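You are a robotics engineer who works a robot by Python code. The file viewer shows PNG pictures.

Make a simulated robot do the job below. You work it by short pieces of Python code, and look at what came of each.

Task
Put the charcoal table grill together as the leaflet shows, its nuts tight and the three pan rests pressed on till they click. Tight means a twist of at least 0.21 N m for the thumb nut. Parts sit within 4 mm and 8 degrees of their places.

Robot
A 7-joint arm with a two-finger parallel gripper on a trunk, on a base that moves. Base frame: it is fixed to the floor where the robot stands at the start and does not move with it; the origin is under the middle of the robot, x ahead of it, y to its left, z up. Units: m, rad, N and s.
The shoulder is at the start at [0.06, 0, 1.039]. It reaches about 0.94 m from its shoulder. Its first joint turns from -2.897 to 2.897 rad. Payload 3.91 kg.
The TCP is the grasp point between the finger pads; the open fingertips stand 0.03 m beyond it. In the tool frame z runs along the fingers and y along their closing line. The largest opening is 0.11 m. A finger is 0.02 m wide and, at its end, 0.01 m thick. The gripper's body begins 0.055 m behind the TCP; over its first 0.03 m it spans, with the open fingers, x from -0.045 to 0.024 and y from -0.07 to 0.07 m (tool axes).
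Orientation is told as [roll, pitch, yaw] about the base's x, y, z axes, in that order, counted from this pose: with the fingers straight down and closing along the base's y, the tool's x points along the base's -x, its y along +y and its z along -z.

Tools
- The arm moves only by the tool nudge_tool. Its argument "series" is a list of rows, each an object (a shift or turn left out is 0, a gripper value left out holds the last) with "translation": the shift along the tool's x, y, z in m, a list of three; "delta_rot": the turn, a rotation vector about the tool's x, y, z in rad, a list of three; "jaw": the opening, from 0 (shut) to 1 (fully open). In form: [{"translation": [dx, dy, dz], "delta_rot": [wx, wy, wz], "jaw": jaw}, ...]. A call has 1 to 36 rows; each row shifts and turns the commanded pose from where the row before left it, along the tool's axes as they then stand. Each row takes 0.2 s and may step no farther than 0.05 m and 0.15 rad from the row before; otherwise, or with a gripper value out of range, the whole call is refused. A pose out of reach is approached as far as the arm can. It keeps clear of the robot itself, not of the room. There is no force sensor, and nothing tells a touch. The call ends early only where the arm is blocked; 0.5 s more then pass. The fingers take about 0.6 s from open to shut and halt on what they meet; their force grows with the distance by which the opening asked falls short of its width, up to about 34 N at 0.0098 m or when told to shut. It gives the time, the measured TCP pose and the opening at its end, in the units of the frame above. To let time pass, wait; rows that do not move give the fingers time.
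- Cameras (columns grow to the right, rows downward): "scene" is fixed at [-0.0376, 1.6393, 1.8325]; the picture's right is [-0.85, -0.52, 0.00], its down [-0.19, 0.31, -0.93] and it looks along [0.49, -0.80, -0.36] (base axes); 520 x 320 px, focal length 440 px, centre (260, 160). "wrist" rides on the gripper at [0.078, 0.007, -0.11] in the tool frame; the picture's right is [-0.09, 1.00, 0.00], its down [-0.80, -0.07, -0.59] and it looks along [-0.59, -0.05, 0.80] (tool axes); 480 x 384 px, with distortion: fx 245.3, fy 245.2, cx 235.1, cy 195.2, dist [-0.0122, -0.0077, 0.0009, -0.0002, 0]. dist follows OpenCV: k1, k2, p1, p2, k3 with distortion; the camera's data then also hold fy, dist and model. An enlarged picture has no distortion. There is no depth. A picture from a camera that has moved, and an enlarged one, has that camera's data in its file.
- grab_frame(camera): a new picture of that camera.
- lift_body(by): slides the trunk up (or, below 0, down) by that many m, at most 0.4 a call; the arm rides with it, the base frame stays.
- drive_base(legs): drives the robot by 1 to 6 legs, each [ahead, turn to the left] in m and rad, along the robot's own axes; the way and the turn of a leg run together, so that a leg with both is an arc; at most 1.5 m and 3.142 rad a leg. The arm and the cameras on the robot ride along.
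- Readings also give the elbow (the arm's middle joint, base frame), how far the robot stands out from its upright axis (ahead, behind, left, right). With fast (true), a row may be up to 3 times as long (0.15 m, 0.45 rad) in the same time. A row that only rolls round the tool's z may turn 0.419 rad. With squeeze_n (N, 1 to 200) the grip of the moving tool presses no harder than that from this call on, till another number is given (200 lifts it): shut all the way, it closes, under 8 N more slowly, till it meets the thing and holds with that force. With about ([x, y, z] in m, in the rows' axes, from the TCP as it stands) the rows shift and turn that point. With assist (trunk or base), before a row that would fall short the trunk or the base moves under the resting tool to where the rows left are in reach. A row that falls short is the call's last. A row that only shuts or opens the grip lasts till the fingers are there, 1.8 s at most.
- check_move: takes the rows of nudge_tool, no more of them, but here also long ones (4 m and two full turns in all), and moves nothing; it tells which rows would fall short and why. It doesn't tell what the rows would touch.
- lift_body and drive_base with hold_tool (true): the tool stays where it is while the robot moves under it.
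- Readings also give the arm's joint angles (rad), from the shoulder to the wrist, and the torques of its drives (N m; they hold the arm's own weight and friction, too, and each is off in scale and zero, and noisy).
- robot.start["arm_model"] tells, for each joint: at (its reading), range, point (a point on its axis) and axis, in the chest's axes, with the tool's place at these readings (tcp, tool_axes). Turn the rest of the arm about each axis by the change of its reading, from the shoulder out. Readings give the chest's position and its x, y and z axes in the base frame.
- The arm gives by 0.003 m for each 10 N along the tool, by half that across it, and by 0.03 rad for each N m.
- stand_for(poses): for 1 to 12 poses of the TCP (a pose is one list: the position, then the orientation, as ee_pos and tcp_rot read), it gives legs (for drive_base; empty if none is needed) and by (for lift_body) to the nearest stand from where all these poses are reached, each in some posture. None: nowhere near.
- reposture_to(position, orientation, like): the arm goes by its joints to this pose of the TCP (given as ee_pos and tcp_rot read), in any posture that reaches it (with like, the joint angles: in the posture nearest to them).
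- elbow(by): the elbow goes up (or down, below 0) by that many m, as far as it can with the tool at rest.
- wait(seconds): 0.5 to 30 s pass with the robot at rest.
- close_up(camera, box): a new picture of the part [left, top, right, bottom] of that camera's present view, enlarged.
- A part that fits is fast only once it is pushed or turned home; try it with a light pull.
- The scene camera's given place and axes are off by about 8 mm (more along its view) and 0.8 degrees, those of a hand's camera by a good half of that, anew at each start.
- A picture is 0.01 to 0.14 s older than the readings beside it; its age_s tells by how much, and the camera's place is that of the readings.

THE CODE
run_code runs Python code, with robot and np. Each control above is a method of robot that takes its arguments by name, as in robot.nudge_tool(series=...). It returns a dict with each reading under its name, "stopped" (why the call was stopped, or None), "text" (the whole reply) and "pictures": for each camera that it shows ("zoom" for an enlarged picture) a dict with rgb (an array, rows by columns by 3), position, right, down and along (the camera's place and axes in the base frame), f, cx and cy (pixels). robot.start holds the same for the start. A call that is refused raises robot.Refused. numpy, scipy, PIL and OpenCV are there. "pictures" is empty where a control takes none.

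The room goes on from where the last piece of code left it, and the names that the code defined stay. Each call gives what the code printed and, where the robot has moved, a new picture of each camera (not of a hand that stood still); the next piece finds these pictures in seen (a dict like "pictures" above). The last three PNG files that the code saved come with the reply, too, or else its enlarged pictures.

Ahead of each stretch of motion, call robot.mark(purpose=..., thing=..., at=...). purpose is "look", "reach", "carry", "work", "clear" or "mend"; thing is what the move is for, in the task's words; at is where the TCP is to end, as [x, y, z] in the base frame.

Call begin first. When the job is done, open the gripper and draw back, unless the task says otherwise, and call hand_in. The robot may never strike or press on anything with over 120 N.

Request:
begin()

```text
The code runs in /workdir/runs/start0.
clock: 0.0
ee_pos: [0.2113, -0.2694, 1.1441]
tcp_rot: [0.001, -0.001, 0.0]
finger_gap: 0.1102
joint angles: [0.271, -0.257, -0.648, 2.073, -0.161, 1.278, -0.855]
joint torques: [-0.32, -2.95, 2.17, -7.51, -0.04, 0.04, -0.1]
elbow: [-0.0098, -0.0032, 1.4102]
trunk travel left (down, up): [-0.484, 0.126]
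robot x, y, heading: [-0.0001, 0.0016, 0.003]
stands out: [0.266, 0.25, 0.258, 0.339]
chest position: [0.0001, 0.0003, 1.0398]
chest axes: [[1.0, 0.0, 0.0], [0.0, 1.0, 0.0], [0.0, 0.0, 1.0]]
at 0 s; pictures: scene, wrist
```

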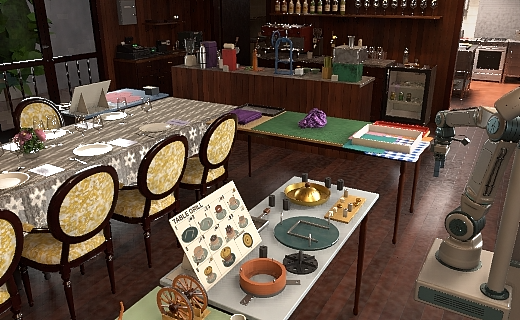

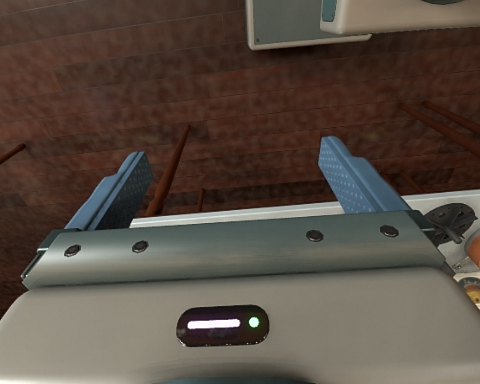

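```python
from PIL import Image
import json
def save(p,name,scale=1):
    im=Image.fromarray(p['rgb'] if isinstance(p,dict) else p)
    if scale!=1: im=im.resize((int(im.width*scale),int(im.height*scale)),Image.LANCZOS)
    im.save(name)
print({k:v for k,v in robot.start.items() if k not in('pictures',)})
for k,p in robot.start['pictures'].items(): print(k,{a:b for a,b in p.items() if a!='rgb'})
r=robot.close_up(camera='scene',box=[165,175,270,295]); z=r['pictures']['zoom']; print(z['rgb'].shape,{a:b for a,b in z.items() if a!='rgb'}); save(z,'a.png')
r=robot.close_up(camera='scene',box=[260,165,380,255]); save(r['pictures']['zoom'],'b.png')
r=robot.close_up(camera='scene',box=[225,225,345,315]); save(r['pictures']['zoom'],'c.png')
```

```text
{'stopped': None, 'text': 'clock: 0.0\nee_pos: [0.2113, -0.2694, 1.1441]\ntcp_rot: [0.001, -0.001, 0.0]\nfinger_gap: 0.1102\njoint angles: [0.271, -0.257, -0.648, 2.073, -0.161, 1.278, -0.855]\njoint torques: [-0.32, -2.95, 2.17, -7.51, -0.04, 0.04, -0.1]\nelbow: [-0.0098, -0.0032, 1.4102]\ntrunk travel left (down, up): [-0.484, 0.126]\nrobot x, y, heading: [-0.0001, 0.0016, 0.003]\nstands out: [0.266, 0.25, 0.258, 0.339]\nchest position: [0.0001, 0.0003, 1.0398]\nchest axes: [[1.0, 0.0, 0.0], [0.0, 1.0, 0.0], [0.0, 0.0, 1.0]]', 'clock': 0.0, 'ee_pos': [0.2113, -0.2694, 1.1441], 'tcp_rot': [0.001, -0.001, 0.0], 'finger_gap': 0.1102, 'joint angles': [0.271, -0.257, -0.648, 2.073, -0.161, 1.278, -0.855], 'joint torques': [-0.32, -2.95, 2.17, -7.51, -0.04, 0.04, -0.1], 'elbow': [-0.0098, -0.0032, 1.4102], 'trunk travel left (down, up)': [-0.484, 0.126], 'robot x, y, heading': [-0.0001, 0.0016, 0.003], 'stands out': [0.266, 0.25, 0.258, 0.339], 'chest position': [0.0001, 0.0003, 1.0398], 'chest axes': [[1.0, 0.0, 0.0], [0.0, 1.0, 0.0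], [0.0, 0.0, 1.0]], 'arm_model': {'at': [0.27, -0.25587, -0.64769, 2.07328, -0.1604, 1.27758, -0.85521], 'range': [[-2.86234, 2.86234], [-1.46608, 2.05949], [-2.56563, 2.56563], [0.03491, 2.56563], [-2.86234, 2.86234], [-2.00713, 2.00713], [-3.00197, 3.00197]], 'point': [[0.06, 0.0, -0.1599], [0.06, 0.0, 0.0001], [0.0322, 0.0077, 0.1103], [-0.0107, -0.0041, 0.3753], [0.0622, -0.0971, 0.3787], [0.2117, -0.2691, 0.3099], [0.2117, -0.2691, 0.2399]], 'axis': [[0.0, 0.0, -1.0], [0.2667, 0.9638, 0.0], [-0.244, 0.0675, 0.9674], [0.7753, 0.6129, 0.1527], [0.6281, -0.7225, -0.289], [0.7547, 0.6561, -0.0001], [-0.0001, -0.0001, -1.0]], 'slides': [False, False, False, False, False, False, False], 'tcp': [0.2117, -0.2691, 0.1049], 'tool_axes': [[-1.0, -0.0001, 0.0001], [-0.0001, 1.0, -0.0001], [-0.0001, -0.0001, -1.0]]}}
scene {'position': array([-0.0376,  1.6393,  1.8325]), 'right': array([-0.8518, -0.5238,  0.    ]), 'down': array([-0.188 ,  0.3057, -0.9334]), 'along': array([ 0.4889, -0.7951, -0.3589]), 'f': 439.6, 'cx': 260.0, 'cy': 160.0, 'age_s': 0.107}
wrist {'position': array([ 0.1327, -0.2621,  1.2528]), 'right': array([ 8.760e-02,  9.961e-01, -2.000e-04]), 'down': array([ 0.7999, -0.0702,  0.596 ]), 'along': array([ 0.5937, -0.0524, -0.8029]), 'f': 245.3, 'cx': 235.1, 'cy': 195.2, 'fy': 245.2, 'dist': array([-0.0122, -0.0077,  0.0009, -0.0002,  0.    ]), 'model': 'radial', 'age_s': 0.025}
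(320, 520, 3) {'position': array([-0.0376,  1.6393,  1.8325]), 'right': array([-0.8518, -0.5238,  0.    ]), 'down': array([-0.188 ,  0.3057, -0.9334]), 'along': array([ 0.4889, -0.7951, -0.3589]), 'f': 1172.3, 'cx': 373.3, 'cy': -40.0, 'age_s': 0.107}
at 0 s; pictures: a.png, b.png, c.png
```

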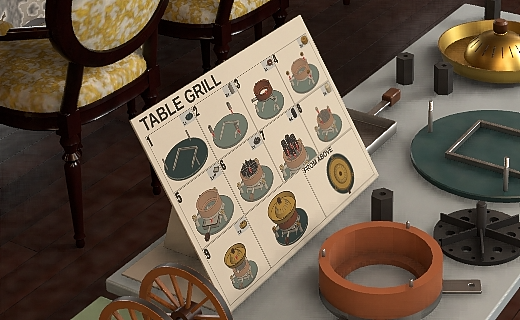

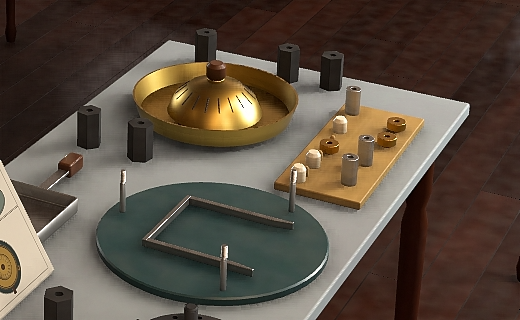

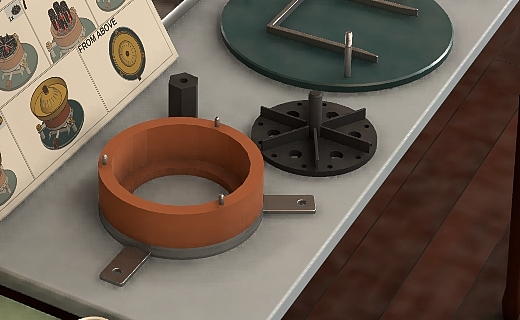

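```python
def cu(cam,box,name=None,scale=1):
    r=robot.close_up(camera=cam,box=box); z=r['pictures']['zoom']
    if name: save(z,name,scale)
    return z
cu('scene',[172,205,222,245],'a.png',2)
cu('scene',[200,185,252,228],'b.png',2)
cu('scene',[182,225,242,270],'c.png',2)
```

```text
at 0 s; pictures: a.png, b.png, c.png
```

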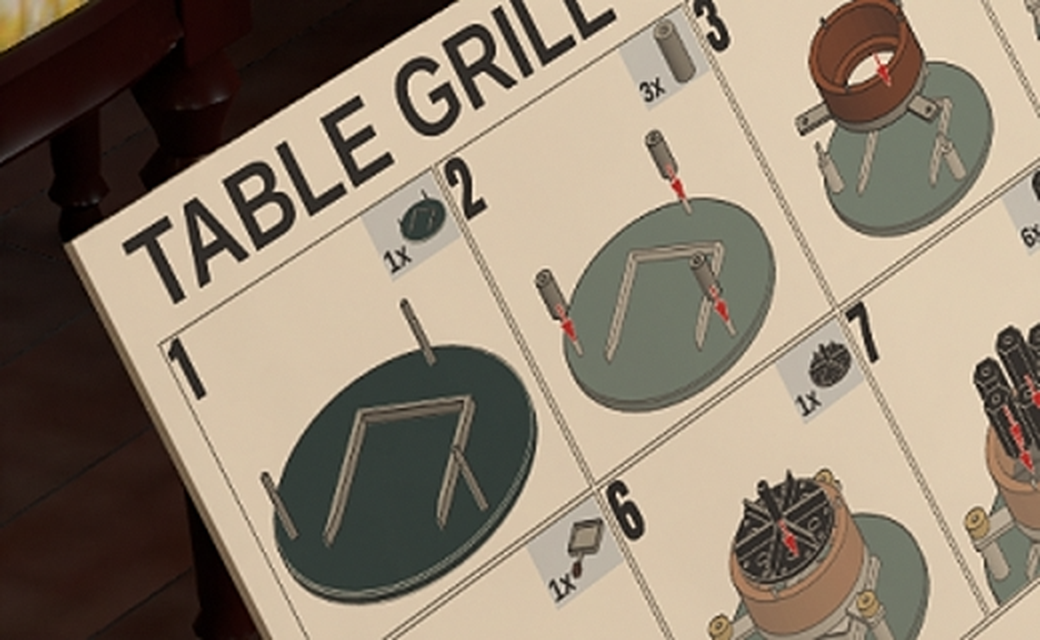

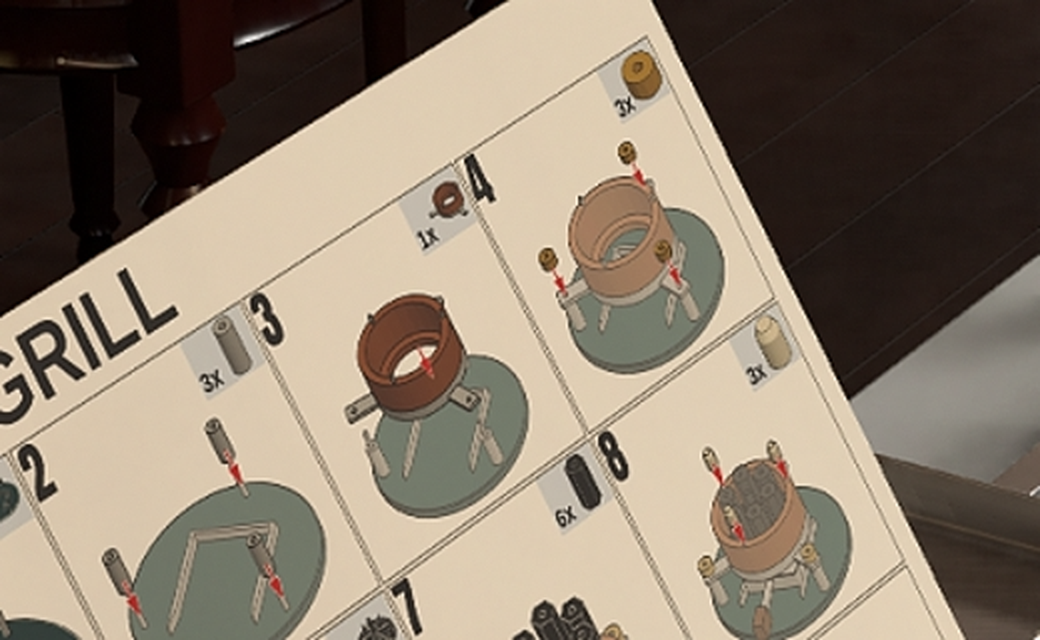

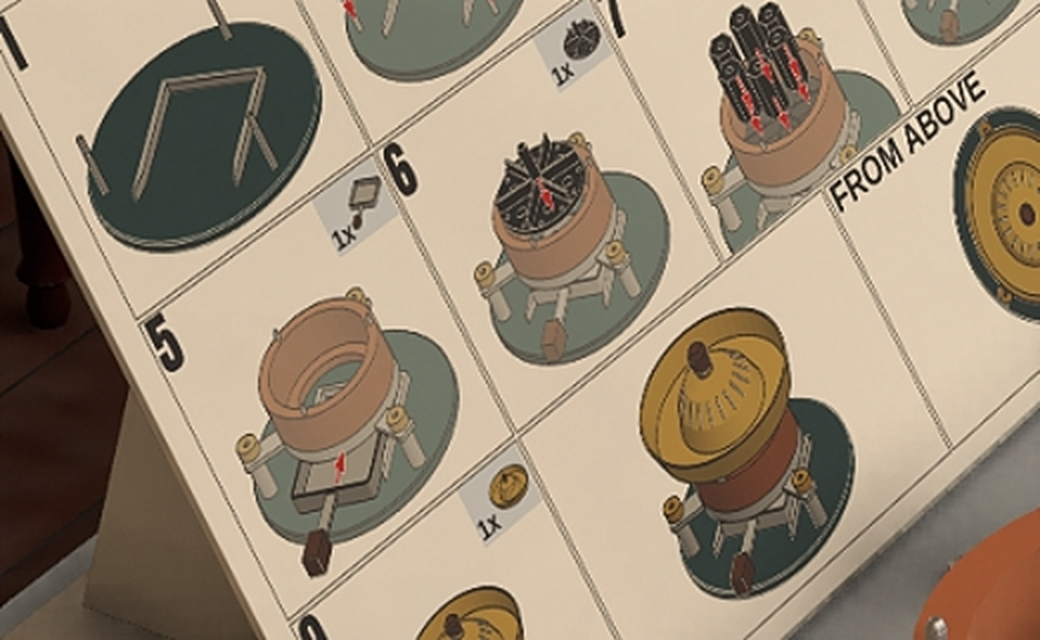

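```python
cu('scene',[215,200,265,240],'a.png',2)
cu('scene',[190,235,260,290],'b.png',2)
cu('scene',[238,190,298,240],'c.png',2)
```

```text
at 0 s; pictures: a.png, b.png, c.png
```

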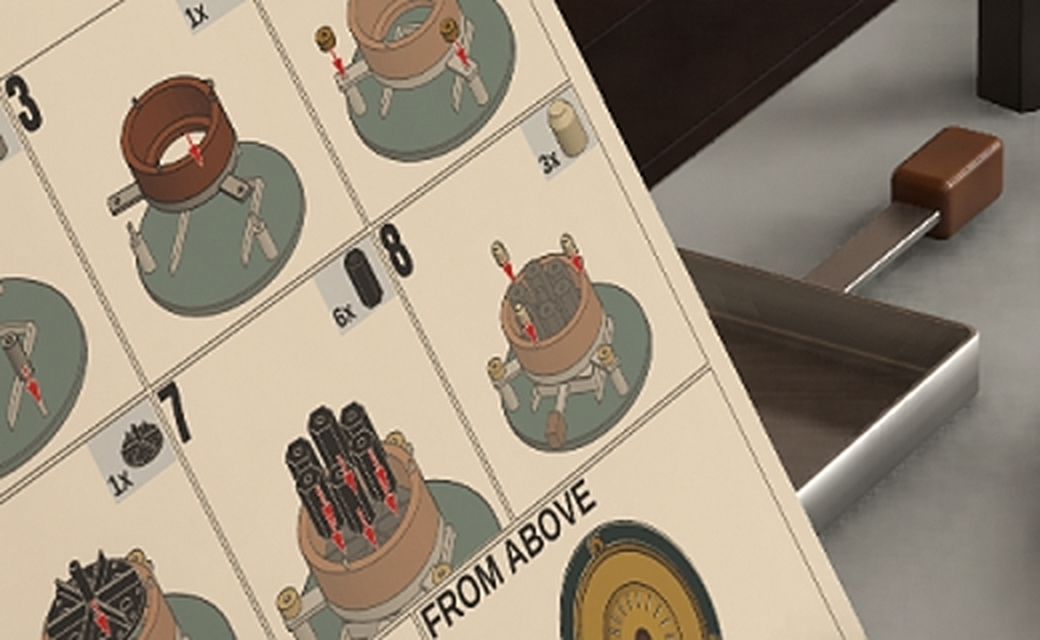

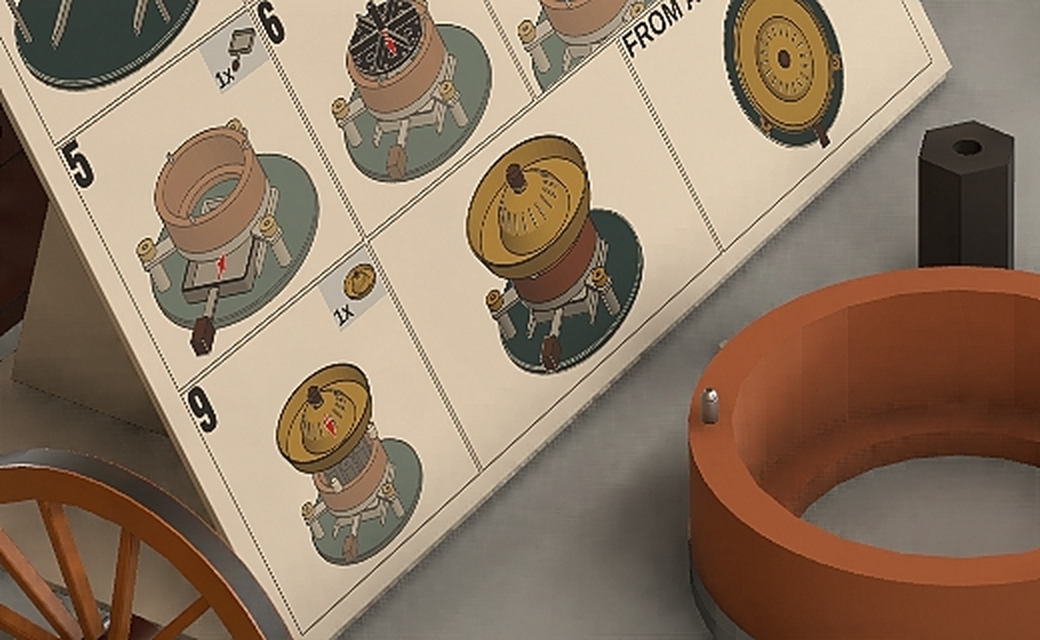

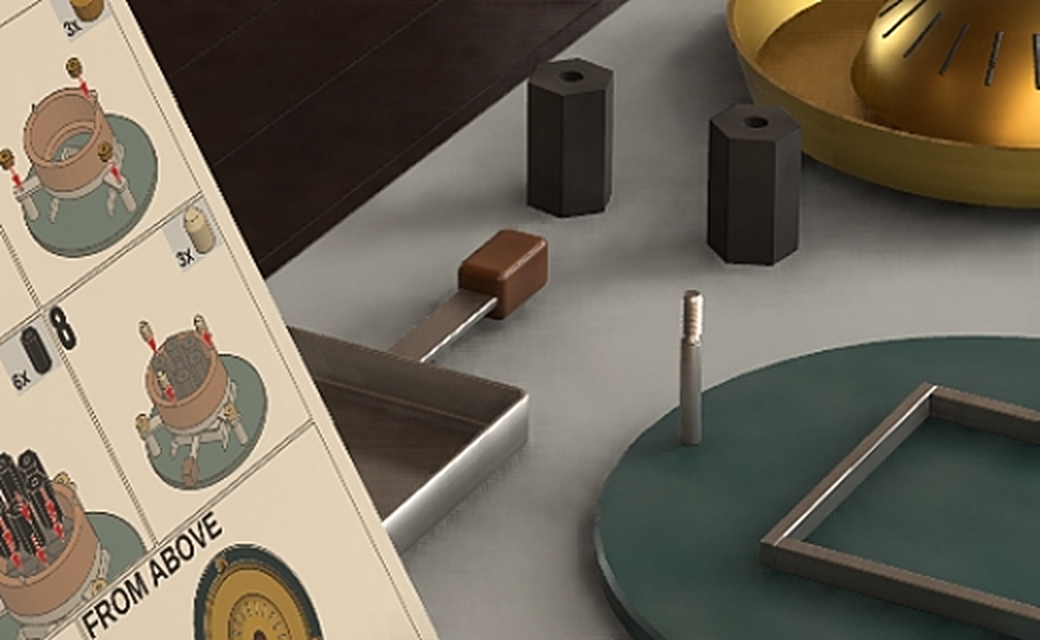

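```python
cu('scene',[315,185,375,228],'a.png',2)
cu('scene',[270,205,345,255],'b.png',2)
cu('scene',[235,245,325,310],'c.png',2)
```

```text
at 0 s; pictures: a.png, b.png, c.png
```

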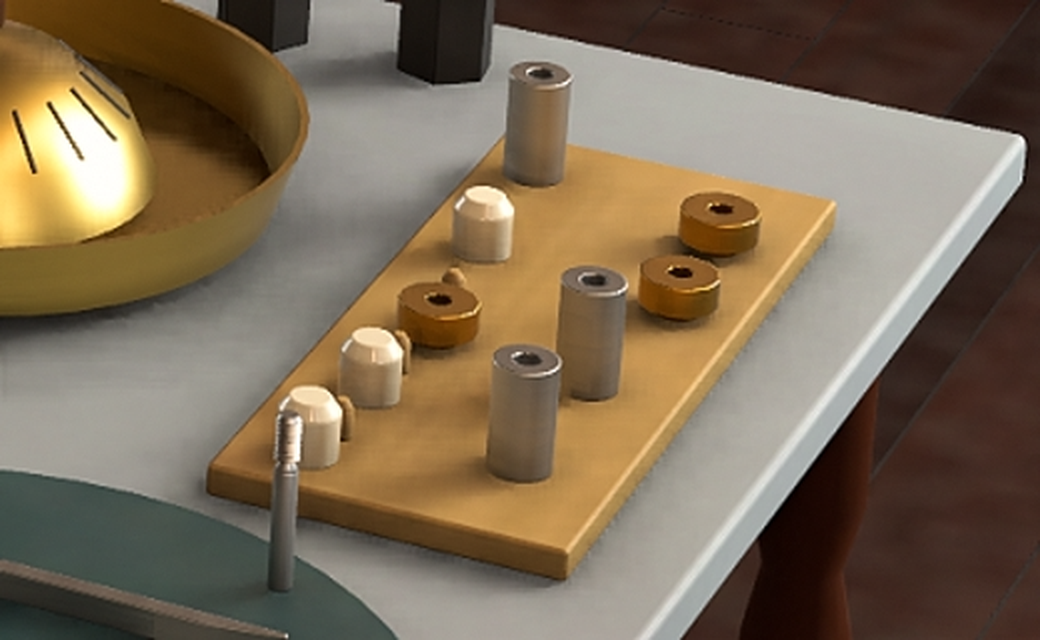

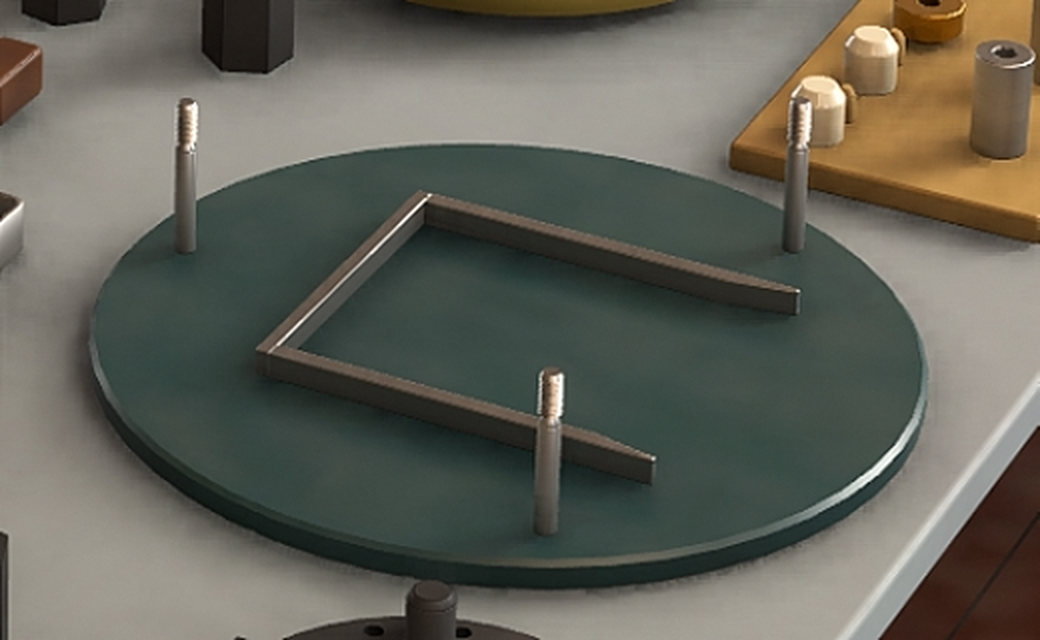

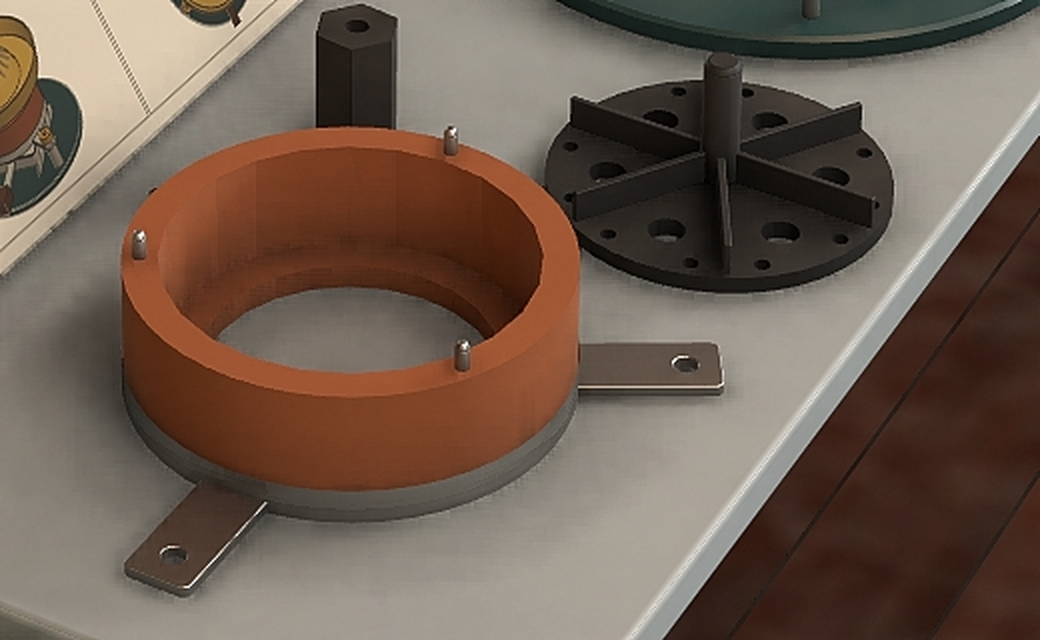

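```python
Z={}
Z['w0']=cu('wrist',[400,180,480,320],'a.png',2)
Z['s_grate']=cu('scene',[278,245,322,280],'b.png',2)
Z['s_all']=cu('scene',[150,150,400,320],'c.png',2)
print({a:b for a,b in Z['w0'].items() if a!='rgb'}, Z['w0']['rgb'].shape)
```

```text
{'position': array([ 0.1327, -0.2621,  1.2528]), 'right': array([ 8.760e-02,  9.961e-01, -2.000e-04]), 'down': array([ 0.7999, -0.0702,  0.596 ]), 'along': array([ 0.5937, -0.0524, -0.8029]), 'f': 653.6, 'cx': -213.6, 'cy': 42.0, 'age_s': 0.025} (384, 480, 3)
at 0 s; pictures: a.png, b.png, c.png
```

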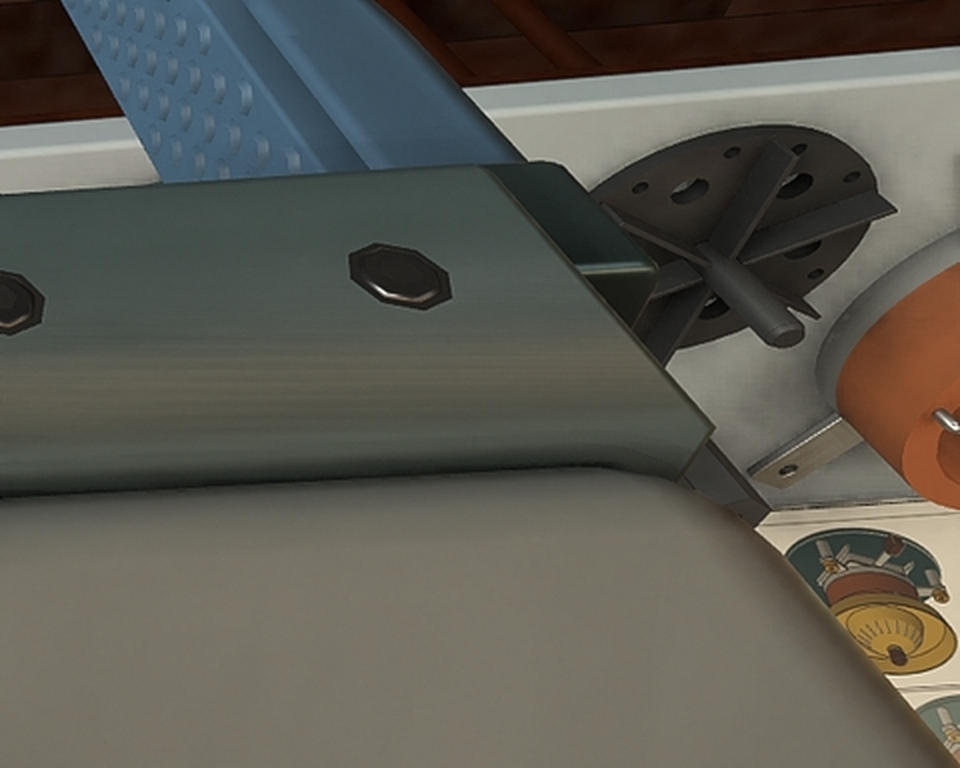

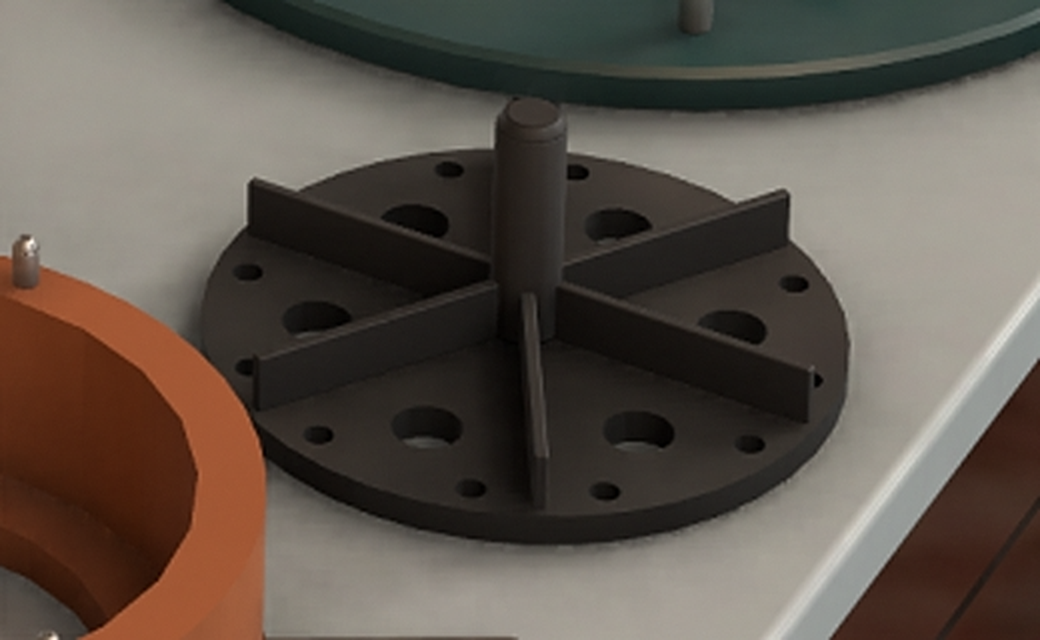

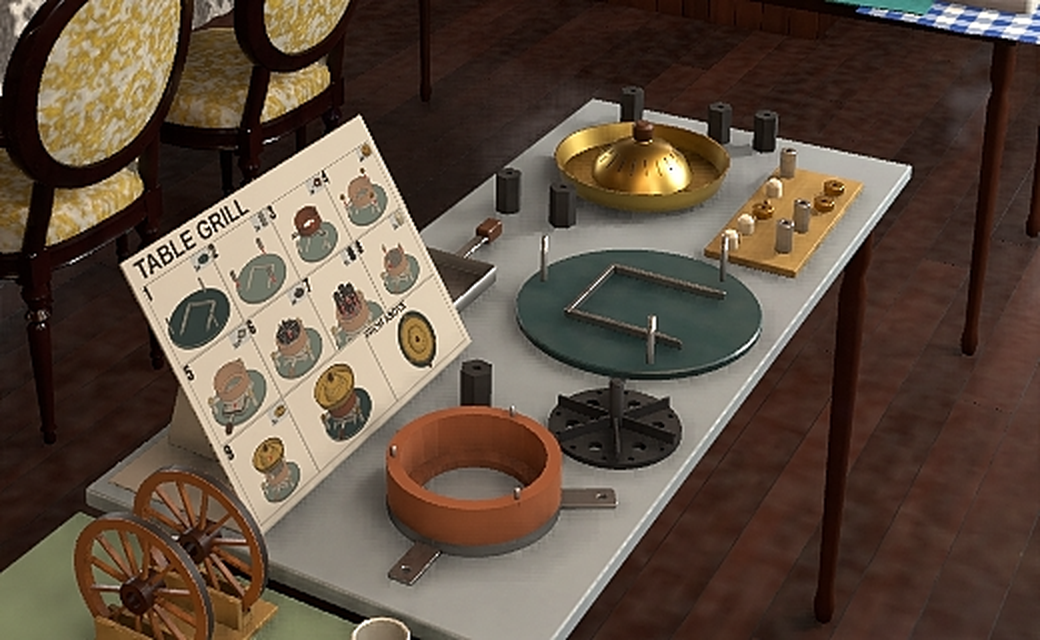

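```python
import cv2
from scipy.spatial.transform import Rotation as Rot
from scipy.optimize import least_squares
np.set_printoptions(precision=4,suppress=True,linewidth=160)
def ray(p,u,v,s=1):
    u=(u+0.5)/s-0.5 if s!=1 else u; v=(v+0.5)/s-0.5 if s!=1 else v
    if 'dist' in p:
        K=np.array([[p['f'],0,p['cx']],[0,p.get('fy',p['f']),p['cy']],[0,0,1]])
        x,y=cv2.undistortPoints(np.array([[[u,v]]],float),K,np.array(p['dist']))[0,0]
    else: x,y=(u-p['cx'])/p['f'],(v-p['cy'])/p['f']
    d=p['along']+x*p['right']+y*p['down']
    return np.array(p['position']),d/np.linalg.norm(d)
def onz(p,u,v,z,s=1):
    o,d=ray(p,u,v,s); return o+d*(z-o[2])/d[2]
def tri(rays):
    A=np.zeros((3,3));b=np.zeros(3)
    for o,d in rays:
        M=np.eye(3)-np.outer(d,d);A+=M;b+=M@o
    X=np.linalg.solve(A,b)
    return X,[float(np.linalg.norm(np.cross(X-o,d))) for o,d in rays]
print(tri([ray(Z['w0'],789,333,2),ray(Z['s_grate'],532,112,2)]))
print(tri([ray(Z['w0'],789,470,2),ray(Z['s_all'],391,426,2)]))
print(tri([ray(Z['w0'],938,414,2),ray(Z['s_grate'],27,283,2)]))
print(tri([ray(Z['w0'],852,177,2),ray(Z['s_grate'],604,491,2)]))
print(tri([ray(Z['w0'],732,152,2),ray(Z['s_grate'],794,283,2)]))
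print(tri([ray(Z['w0'],800,149,2),ray(Z['s_grate'],750,443,2)]))
```

```text
(array([0.6237, 0.2472, 0.8456]), [0.001723207003581029, 0.0017232070035808655])
(array([0.8253, 0.3799, 0.7862]), [0.008627274790218803, 0.008627274790218579])
(array([0.6938, 0.3522, 0.8389]), [0.0006606324332031756, 0.0006606324332032235])
(array([0.5806, 0.2949, 0.7912]), [0.0010452537923694054, 0.0010452537923693968])
(array([0.5618, 0.2255, 0.8025]), [0.010127242976219203, 0.010127242976219022])
(array([0.5609, 0.2627, 0.7914]), [0.0011854872813749713, 0.001185487281374946])
at 0 s; pictures: none, as the robot has not moved
```

```python
Z['board']=cu('scene',[315,185,375,228]); Z['plate']=cu('scene',[270,205,345,255]); Z['bowl']=cu('scene',[235,245,325,310]); Z['tray']=cu('scene',[238,190,298,240])
T=0.785
p=Z['s_all']
for n,(u,v) in dict(c1=(910,167),c2=(595,99),c3=(87,490),c4=(555,638),leafL=(262,528),leafR=(470,343)).items(): print(n,onz(p,u,v,T,2))
for n,(u,v) in dict(b1=(632,90),b2=(720,106),b3=(766,114),b4=(509,172),b5=(562,188),b6=(476,367)).items(): print(n,onz(p,u,v,T+0.055,2))
print('pan',onz(p,643,124,T+0.075,2),onz(p,555,160,T+0.03,2),onz(p,730,165,T+0.03,2))
p=Z['plate']
for n,(u,v) in dict(s1=(186,249),s2=(794,249),s3=(546,531),u1=(428,215),u2=(262,374),u3=(798,314),u4=(654,484),L=(90,330),R=(930,365)).items(): print(n,onz(p,u,v,T+0.01,2))
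def height(p,u,v,xy,s=1):
    o,d=ray(p,u,v,s); t=np.dot(np.array(xy)[:2]-o[:2],d[:2])/np.dot(d[:2],d[:2]); return o[2]+t*d[2]
for (a,b) in [((186,249),(187,101)),((794,249),(801,99)),((546,531),(551,371)),((546,531),(548,421))]:
    X=onz(p,*a,T+.01,2); print(height(p,*b,X,2)-T-.01)
p=Z['board']
for n,(u,v) in dict(c1=(208,467),c2=(567,553),c3=(835,202),c4=(505,137)).items(): print(n,onz(p,u,v,T+0.012,2))
for n,a,b in [('sp1',(535,172),(540,73)),('sp2',(589,386),(594,280)),('sp3',(520,466),(527,359)),('r1',(482,249),(485,195)),('r2',(370,394),(373,336)),('r3',(308,454),(311,395))]:
    X=onz(p,*a,T+.012,2); print(n,X,height(p,*b,X,2)-T-.012)
for n,a in [('n1',(720,208)),('n2',(680,272)),('n3',(439,299))]: print(n,onz(p,*a,T+.035,2))
print('px/m at board',p['f']*2/np.linalg.norm(X-p['position']))
p=Z['bowl']
for n,a in [('h1',(685,364)),('h2',(173,554))]: print(n,onz(p,*a,T+.004,2))
for n,a in [('p1',(139,256)),('p2',(451,153)),('p3',(463,368))]: print(n,onz(p,*a,0.839,2))
p=Z['tray']
for n,a in [('k1',(459,268)),('k2',(503,282)),('k3',(548,240)),('k4',(505,229))]: print(n,onz(p,*a,T+.03,2))
for n,a in [('t1',(528,393)),('t2',(290,327)),('t3',(385,520))]: print(n,onz(p,*a,T+.02,2))
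p=Z['s_all']
for n,a in [('leaftopR',(360,116)),('leaftopL',(119,263))]: print(n,height(p,*a,[0.95,0.2 if 'R' in n else 0.6],2))
```

```text
c1 [ 0.5564 -0.5752  0.785 ]
c2 [ 1.0668 -0.559   0.785 ]
c3 [1.0404 0.6285 0.785 ]
c4 [0.5242 0.568  0.785 ]
leafL [0.8484 0.5828 0.785 ]
leafR [0.8528 0.1778 0.785 ]
b1 [ 0.9764 -0.505   0.84  ]
b2 [ 0.8357 -0.5185  0.84  ]
b3 [ 0.7651 -0.5266  0.84  ]
b4 [ 0.9918 -0.1532  0.84  ]
b5 [ 0.9058 -0.1477  0.84  ]
b6 [0.7744 0.2936 0.84  ]
pan [ 0.8865 -0.3562  0.86  ] [ 0.9814 -0.2673  0.815 ] [ 0.7605 -0.3836  0.815 ]
s1 [0.8414 0.0155 0.795 ]
s2 [ 0.6488 -0.1029  0.795 ]
s3 [0.6433 0.1208 0.795 ]
u1 [ 0.7764 -0.0548  0.795 ]
u2 [0.7746 0.0802 0.795 ]
u3 [ 0.6284 -0.0594  0.795 ]
u4 [0.6246 0.0742 0.795 ]
L [0.8423 0.0856 0.795 ]
R [ 0.5738 -0.0506  0.795 ]
0.06182358546162071
0.06258466090504723
0.06223461201203962
0.04290503718732431
c1 [ 0.6998 -0.1615  0.797 ]
c2 [ 0.5776 -0.1687  0.797 ]
c3 [ 0.5892 -0.463   0.797 ]
c4 [ 0.7102 -0.4521  0.797 ]
sp1 [ 0.69  -0.43   0.797] 0.03940227289238042
sp2 [ 0.6132 -0.2821  0.797 ] 0.039887366936138716
sp3 [ 0.6122 -0.2162  0.797 ] 0.03957981359046926
r1 [ 0.683 -0.361  0.797] 0.02113413645318397
r2 [ 0.6742 -0.2378  0.797 ] 0.02188982848055544
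r3 [ 0.6752 -0.1873  0.797 ] 0.02195260595620131
n1 [ 0.608  -0.3906  0.82  ]
n2 [ 0.6025 -0.3356  0.82  ]
n3 [ 0.6652 -0.2731  0.82  ]
px/m at board 2950.7224414736593
h1 [0.58   0.3656 0.789 ]
h2 [0.6881 0.5642 0.789 ]
p1 [0.7608 0.4768 0.839 ]
p2 [0.693  0.3535 0.839 ]
p3 [0.6194 0.4719 0.839 ]
k1 [ 0.9668 -0.0243  0.815 ]
k2 [ 0.9463 -0.0233  0.815 ]
k3 [ 0.9493 -0.0626  0.815 ]
k4 [ 0.9684 -0.0618  0.815 ]
t1 [0.9027 0.0315 0.805 ]
t2 [1.0067 0.0346 0.805 ]
t3 [0.8989 0.1389 0.805 ]
leaftopR 1.067191470336362
leaftopL 1.066450497328519
at 0 s; pictures: 018_zoom.png, 019_zoom.png, 020_zoom.png
```

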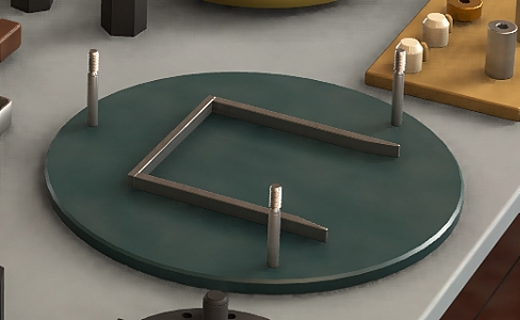

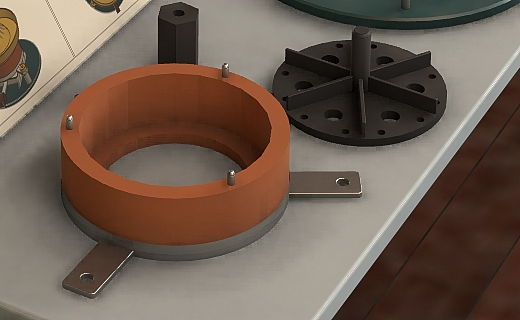

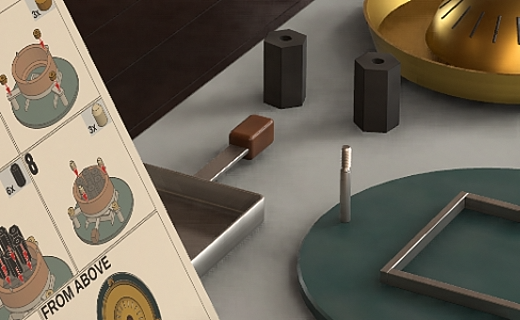

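```python
Z['hand0']=cu('scene',[415,105,475,185],'a.png',2)
Z['rob0']=cu('scene',[380,80,520,320],'b.png',2)
Z['fing0']=cu('wrist',[20,100,460,300],'c.png',2)
def proj(p,X,s=1):
    d=np.array(X)-p['position']; x=d@p['right']/(d@p['along']); y=d@p['down']/(d@p['along'])
    u=p['f']*x+p['cx']; v=p.get('fy',p['f'])*y+p['cy']
    return np.array([(u+.5)*s-.5,(v+.5)*s-.5]).T
print(proj(Z['hand0'],[0.2113,-0.2694,1.1441],2))
for k in ['hand0','rob0','fing0']: print(Z[k]['f'],Z[k]['cx'],Z[k]['cy'])
```

```text
[509.1521 463.3749]
1758.4 -480.0 220.0
586.1 173.3 106.7
262.1 234.1 186.9
at 0 s; pictures: a.png, b.png, c.png
```

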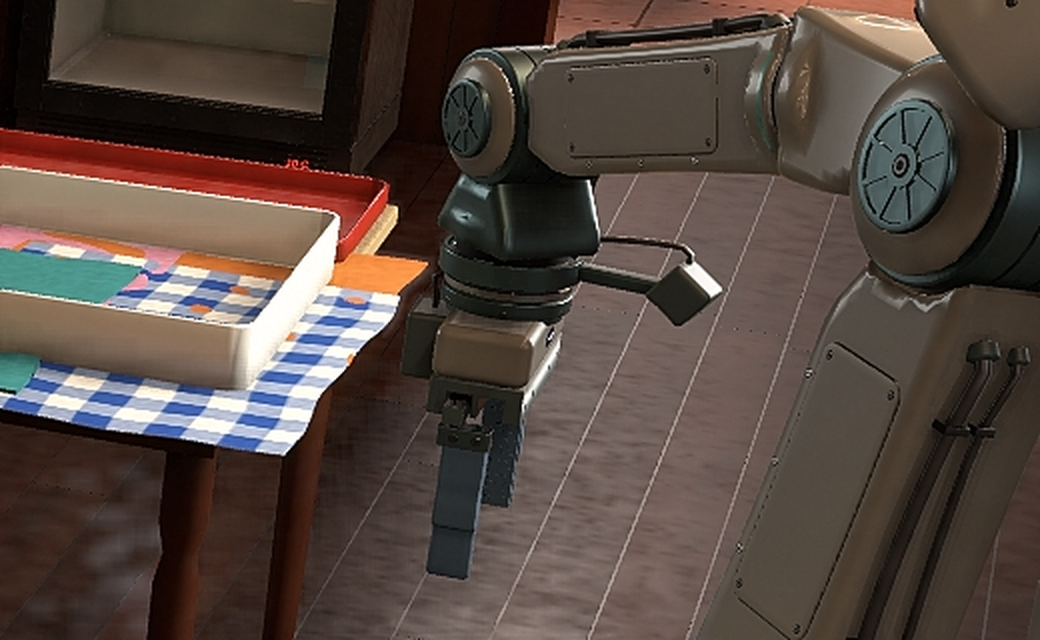

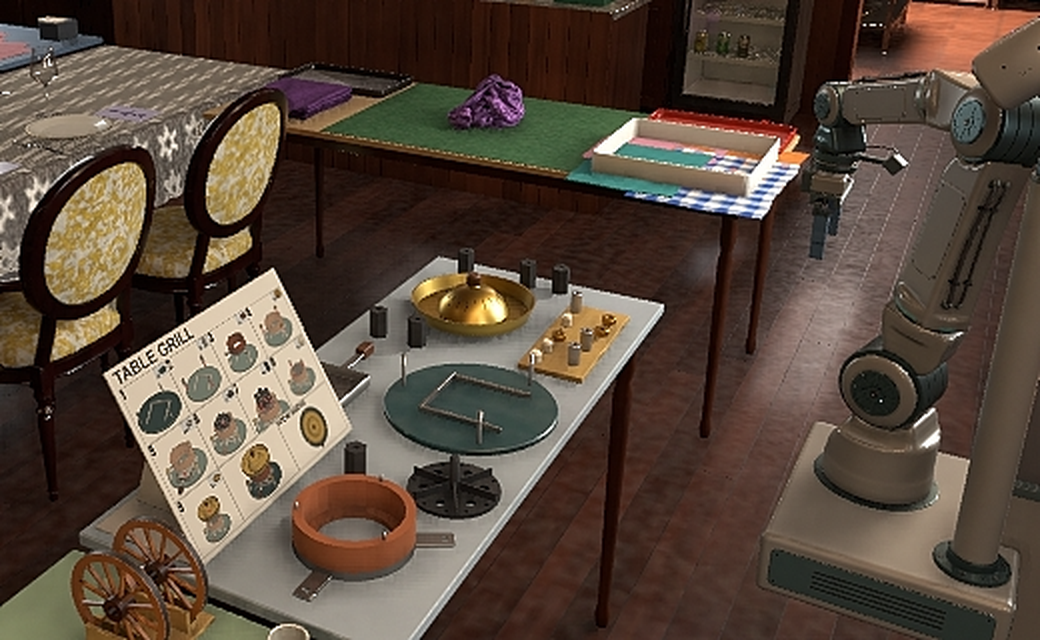

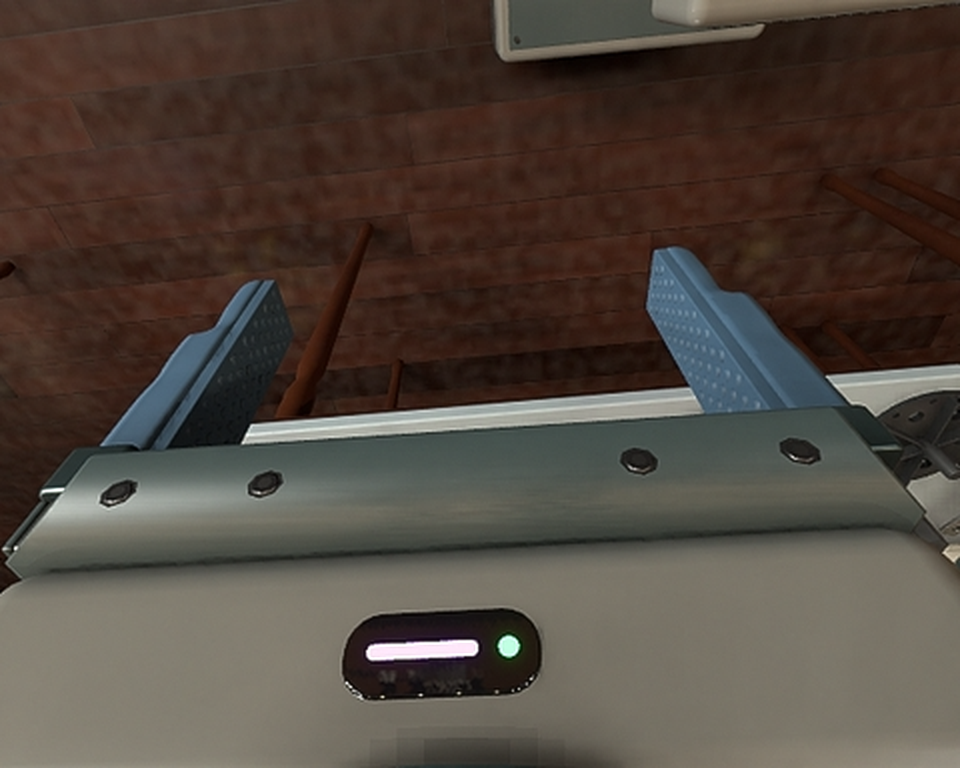

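```python
Z['fL']=cu('wrist',[60,135,170,235],'a.png',2)
Z['fR']=cu('wrist',[305,120,415,220],'b.png',2)
R0=np.array([[-1,0,0],[0,1,0],[0,0,-1.]])
def Rof(rot): return Rot.from_euler('xyz',rot).as_matrix()@R0
def rotof(R): return Rot.from_matrix(R@R0.T).as_euler('xyz')
st=robot.start
Rt=Rof(st['tcp_rot']); pt=np.array(st['ee_pos'])
w=st['pictures']['wrist']
print(Rt.T@(w['position']-pt), Rt.T@w['right'],Rt.T@w['down'],Rt.T@w['along'])
for k,sg in (('fL',-1),('fR',1)):
    for x in (-.01,.01):
        print(k,x,proj(Z[k],pt+Rt@np.array([x,sg*.055,.03]),2))
for uv in [(560,222),(660,24)]: pass
p=Z['fing0']
print('base front corner',onz(p,500,58,0.2,2),onz(p,500,58,0.3,2),'shelf',onz(p,655,20,0.87,2),onz(p,655,20,0.80,2))
print('table edge',onz(p,250,425,T,2),onz(p,940,368,T,2))
print('legs',onz(p,365,228,0,2),onz(p,830,180,0,2),onz(p,880,172,0,2))
print('leg scene',onz(Z['rob0'],602,622,0,2))
p=Z['rob0']
for z in (0.85,0.88): print(z,onz(p,762,535,z,2),onz(p,818,422,z,2),onz(p,1018,605,z,2))
```

```text
[ 0.0785  0.0074 -0.1088] [-0.0876  0.9961  0.0013] [-0.8005 -0.0696 -0.5953] [-0.5929 -0.0532  0.8034]
fL -0.01 [795.7863 381.0253]
fL 0.01 [728.5585 182.3853]
fR -0.01 [161.6371 405.3178]
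fR 0.01 [190.4314 192.1962]
base front corner [ 0.238  -0.2173  0.2   ] [ 0.228  -0.2216  0.3   ] shelf [ 0.1594 -0.1513  0.87  ] [ 0.1643 -0.131   0.8   ]
table edge [ 0.531  -0.5601  0.785 ] [0.5154 0.2252 0.785 ]
legs [ 0.5892 -0.5592  0.    ] [0.5702 0.5456 0.    ] [0.5617 0.655  0.    ]
leg scene [ 0.6007 -0.5113  0.    ]
0.85 [0.1797 0.2057 0.85  ] [ 0.1747 -0.1422  0.85  ] [-0.1275  0.184   0.85  ]
0.88 [0.173  0.2495 0.88  ] [ 0.1682 -0.0878  0.88  ] [-0.1248  0.2284  0.88  ]
at 0 s; pictures: a.png, b.png
```

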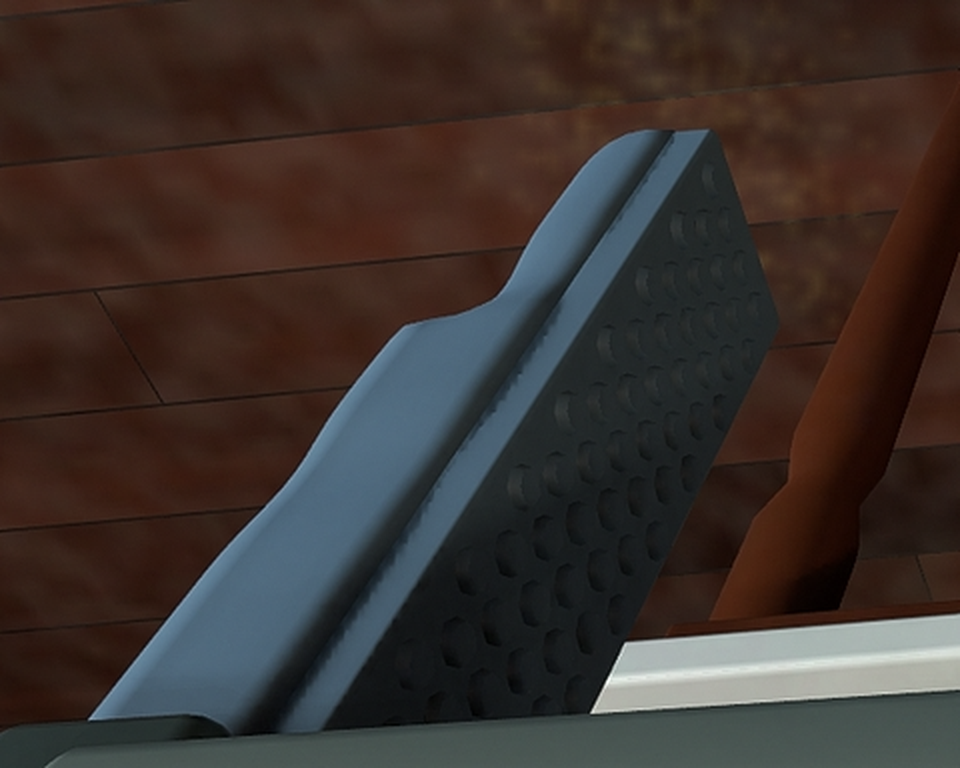

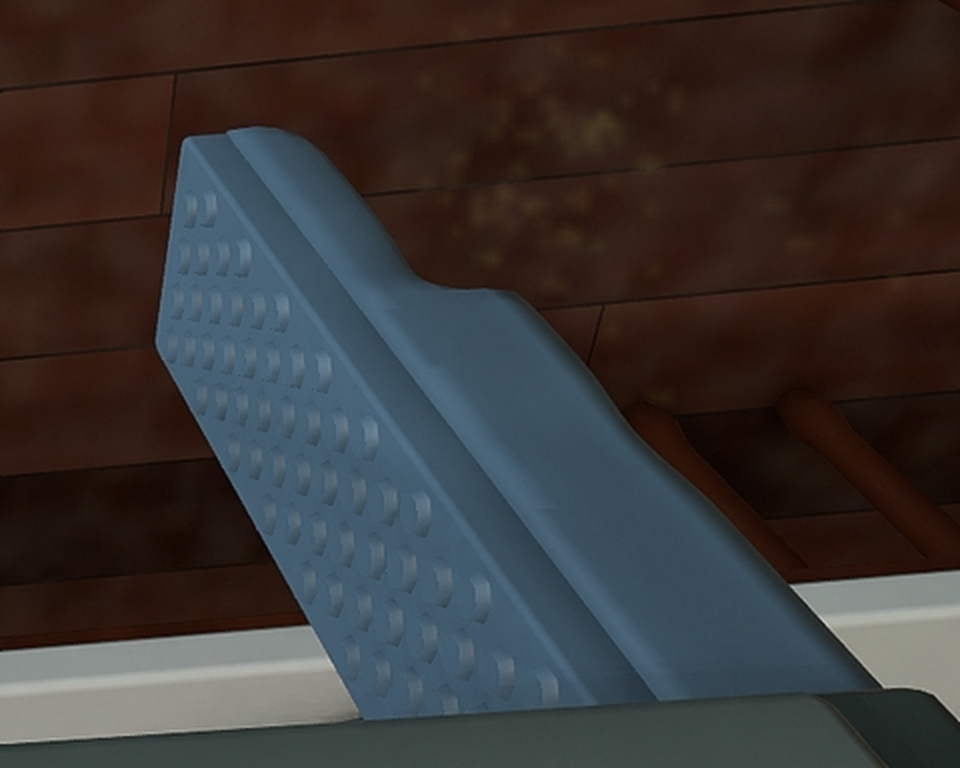

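```python
LOG=[]
class S: pass
def upd(r):
    S.r=r; S.p=np.array(r['ee_pos']); S.R=Rof(r['tcp_rot']); S.gap=r['finger_gap']; S.q=np.array(r['joint angles']); S.tau=np.array(r['joint torques'])
    LOG.append({k:v for k,v in r.items() if k not in('pictures','text')})
def show(r=None):
    r=r or S.r
    print('t',r['clock'],'p',r['ee_pos'],'rot',r['tcp_rot'],'gap',r['finger_gap'],'stopped',r['stopped'])
    print('  q',r['joint angles'],'tau',r['joint torques'],'base',r['robot x, y, heading'],'chest',r['chest position'])
upd(robot.start)
POSE={}
for k in ('w0','fL','fR','fing0'): Z[k]['tp']=S.p.copy(); Z[k]['tR']=S.R.copy(); Z[k]['gap']=S.gap
def cu(cam,box,name=None,scale=2,key=None):
    r=robot.close_up(camera=cam,box=box); z=r['pictures']['zoom']
    z['tp']=S.p.copy(); z['tR']=S.R.copy(); z['gap']=S.gap; z['cam']=cam
    if name: save(z,name,scale)
    if key: Z[key]=z
    return z
def gf(cam,name=None,scale=2,key=None):
    r=robot.grab_frame(camera=cam); z=r['pictures'][cam]
    z['tp']=S.p.copy(); z['tR']=S.R.copy(); z['gap']=S.gap; z['cam']=cam
    if name: save(z,name,scale)
    if key: Z[key]=z
    return z
robot.mark(purpose='reach',thing='spacer',at=[0.612,-0.216,0.85])
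r=robot.drive_base(legs=[[0.2,0]]); upd(r); print(r['text'])
z=gf('wrist','a.png',key='w1')
print(S.R.T@(z['position']-S.p), S.R.T@z['right'],S.R.T@z['down'],S.R.T@z['along'])
```

```text
clock: 1.8
ee_pos: [0.4069, -0.2695, 1.1445]
tcp_rot: [0.001, -0.001, -0.001]
finger_gap: 0.1102
joint angles: [0.271, -0.257, -0.648, 2.073, -0.161, 1.278, -0.855]
joint torques: [-0.23, -2.71, 1.99, -7.27, -0.03, 0.04, -0.09]
elbow: [0.1853, -0.0047, 1.4137]
trunk travel left (down, up): [-0.484, 0.126]
robot x, y, heading: [0.1969, -0.0021, -0.002]
stands out: [0.267, 0.25, 0.258, 0.339]
chest position: [0.1953, -0.0005, 1.039]
chest axes: [[1.0, -0.002, -0.0002], [0.002, 1.0, 0.0], [0.0002, 0.0, 1.0]]
[ 0.0765  0.0065 -0.1107] [-0.0874  0.9962  0.0023] [-0.8016 -0.069  -0.594 ] [-0.5914 -0.0538  0.8045]
at 2 s; pictures: scene, wrist, a.png
```

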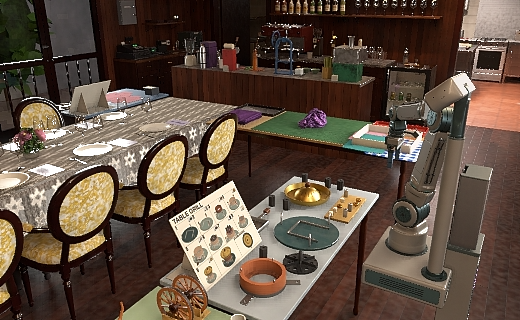

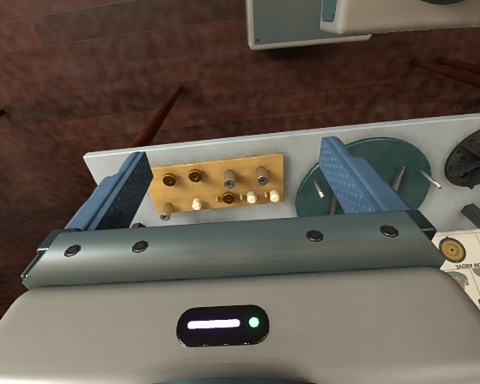

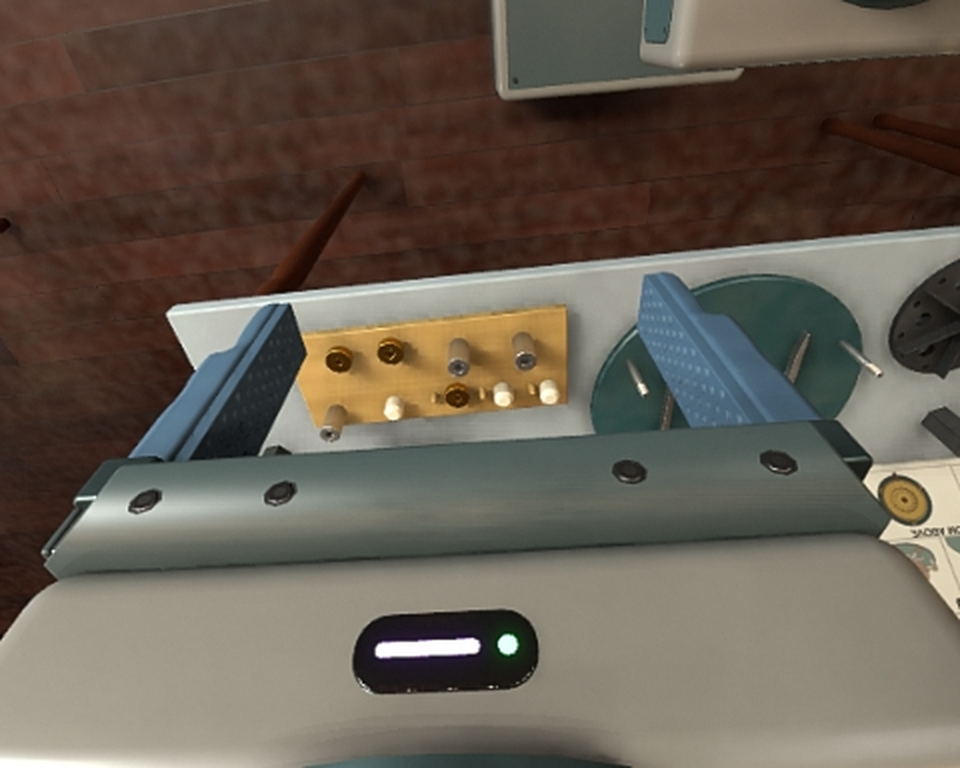

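```python
cu('wrist',[145,140,295,230],'a.png',key='w1b')
cu('wrist',[290,125,480,230],'b.png',key='w1p')
cu('wrist',[215,155,290,210],'c.png',key='w1c')
for k in ('w1','w1b','w1p'): print(Z[k]['position'],Z[k]['along'])
```

```text
[ 0.3303 -0.263   1.2551] [ 0.5922 -0.0536 -0.804 ]
[ 0.3303 -0.263   1.2551] [ 0.5922 -0.0536 -0.804 ]
[ 0.3303 -0.263   1.2551] [ 0.5922 -0.0536 -0.804 ]
at 2 s; pictures: a.png, b.png, c.png
```

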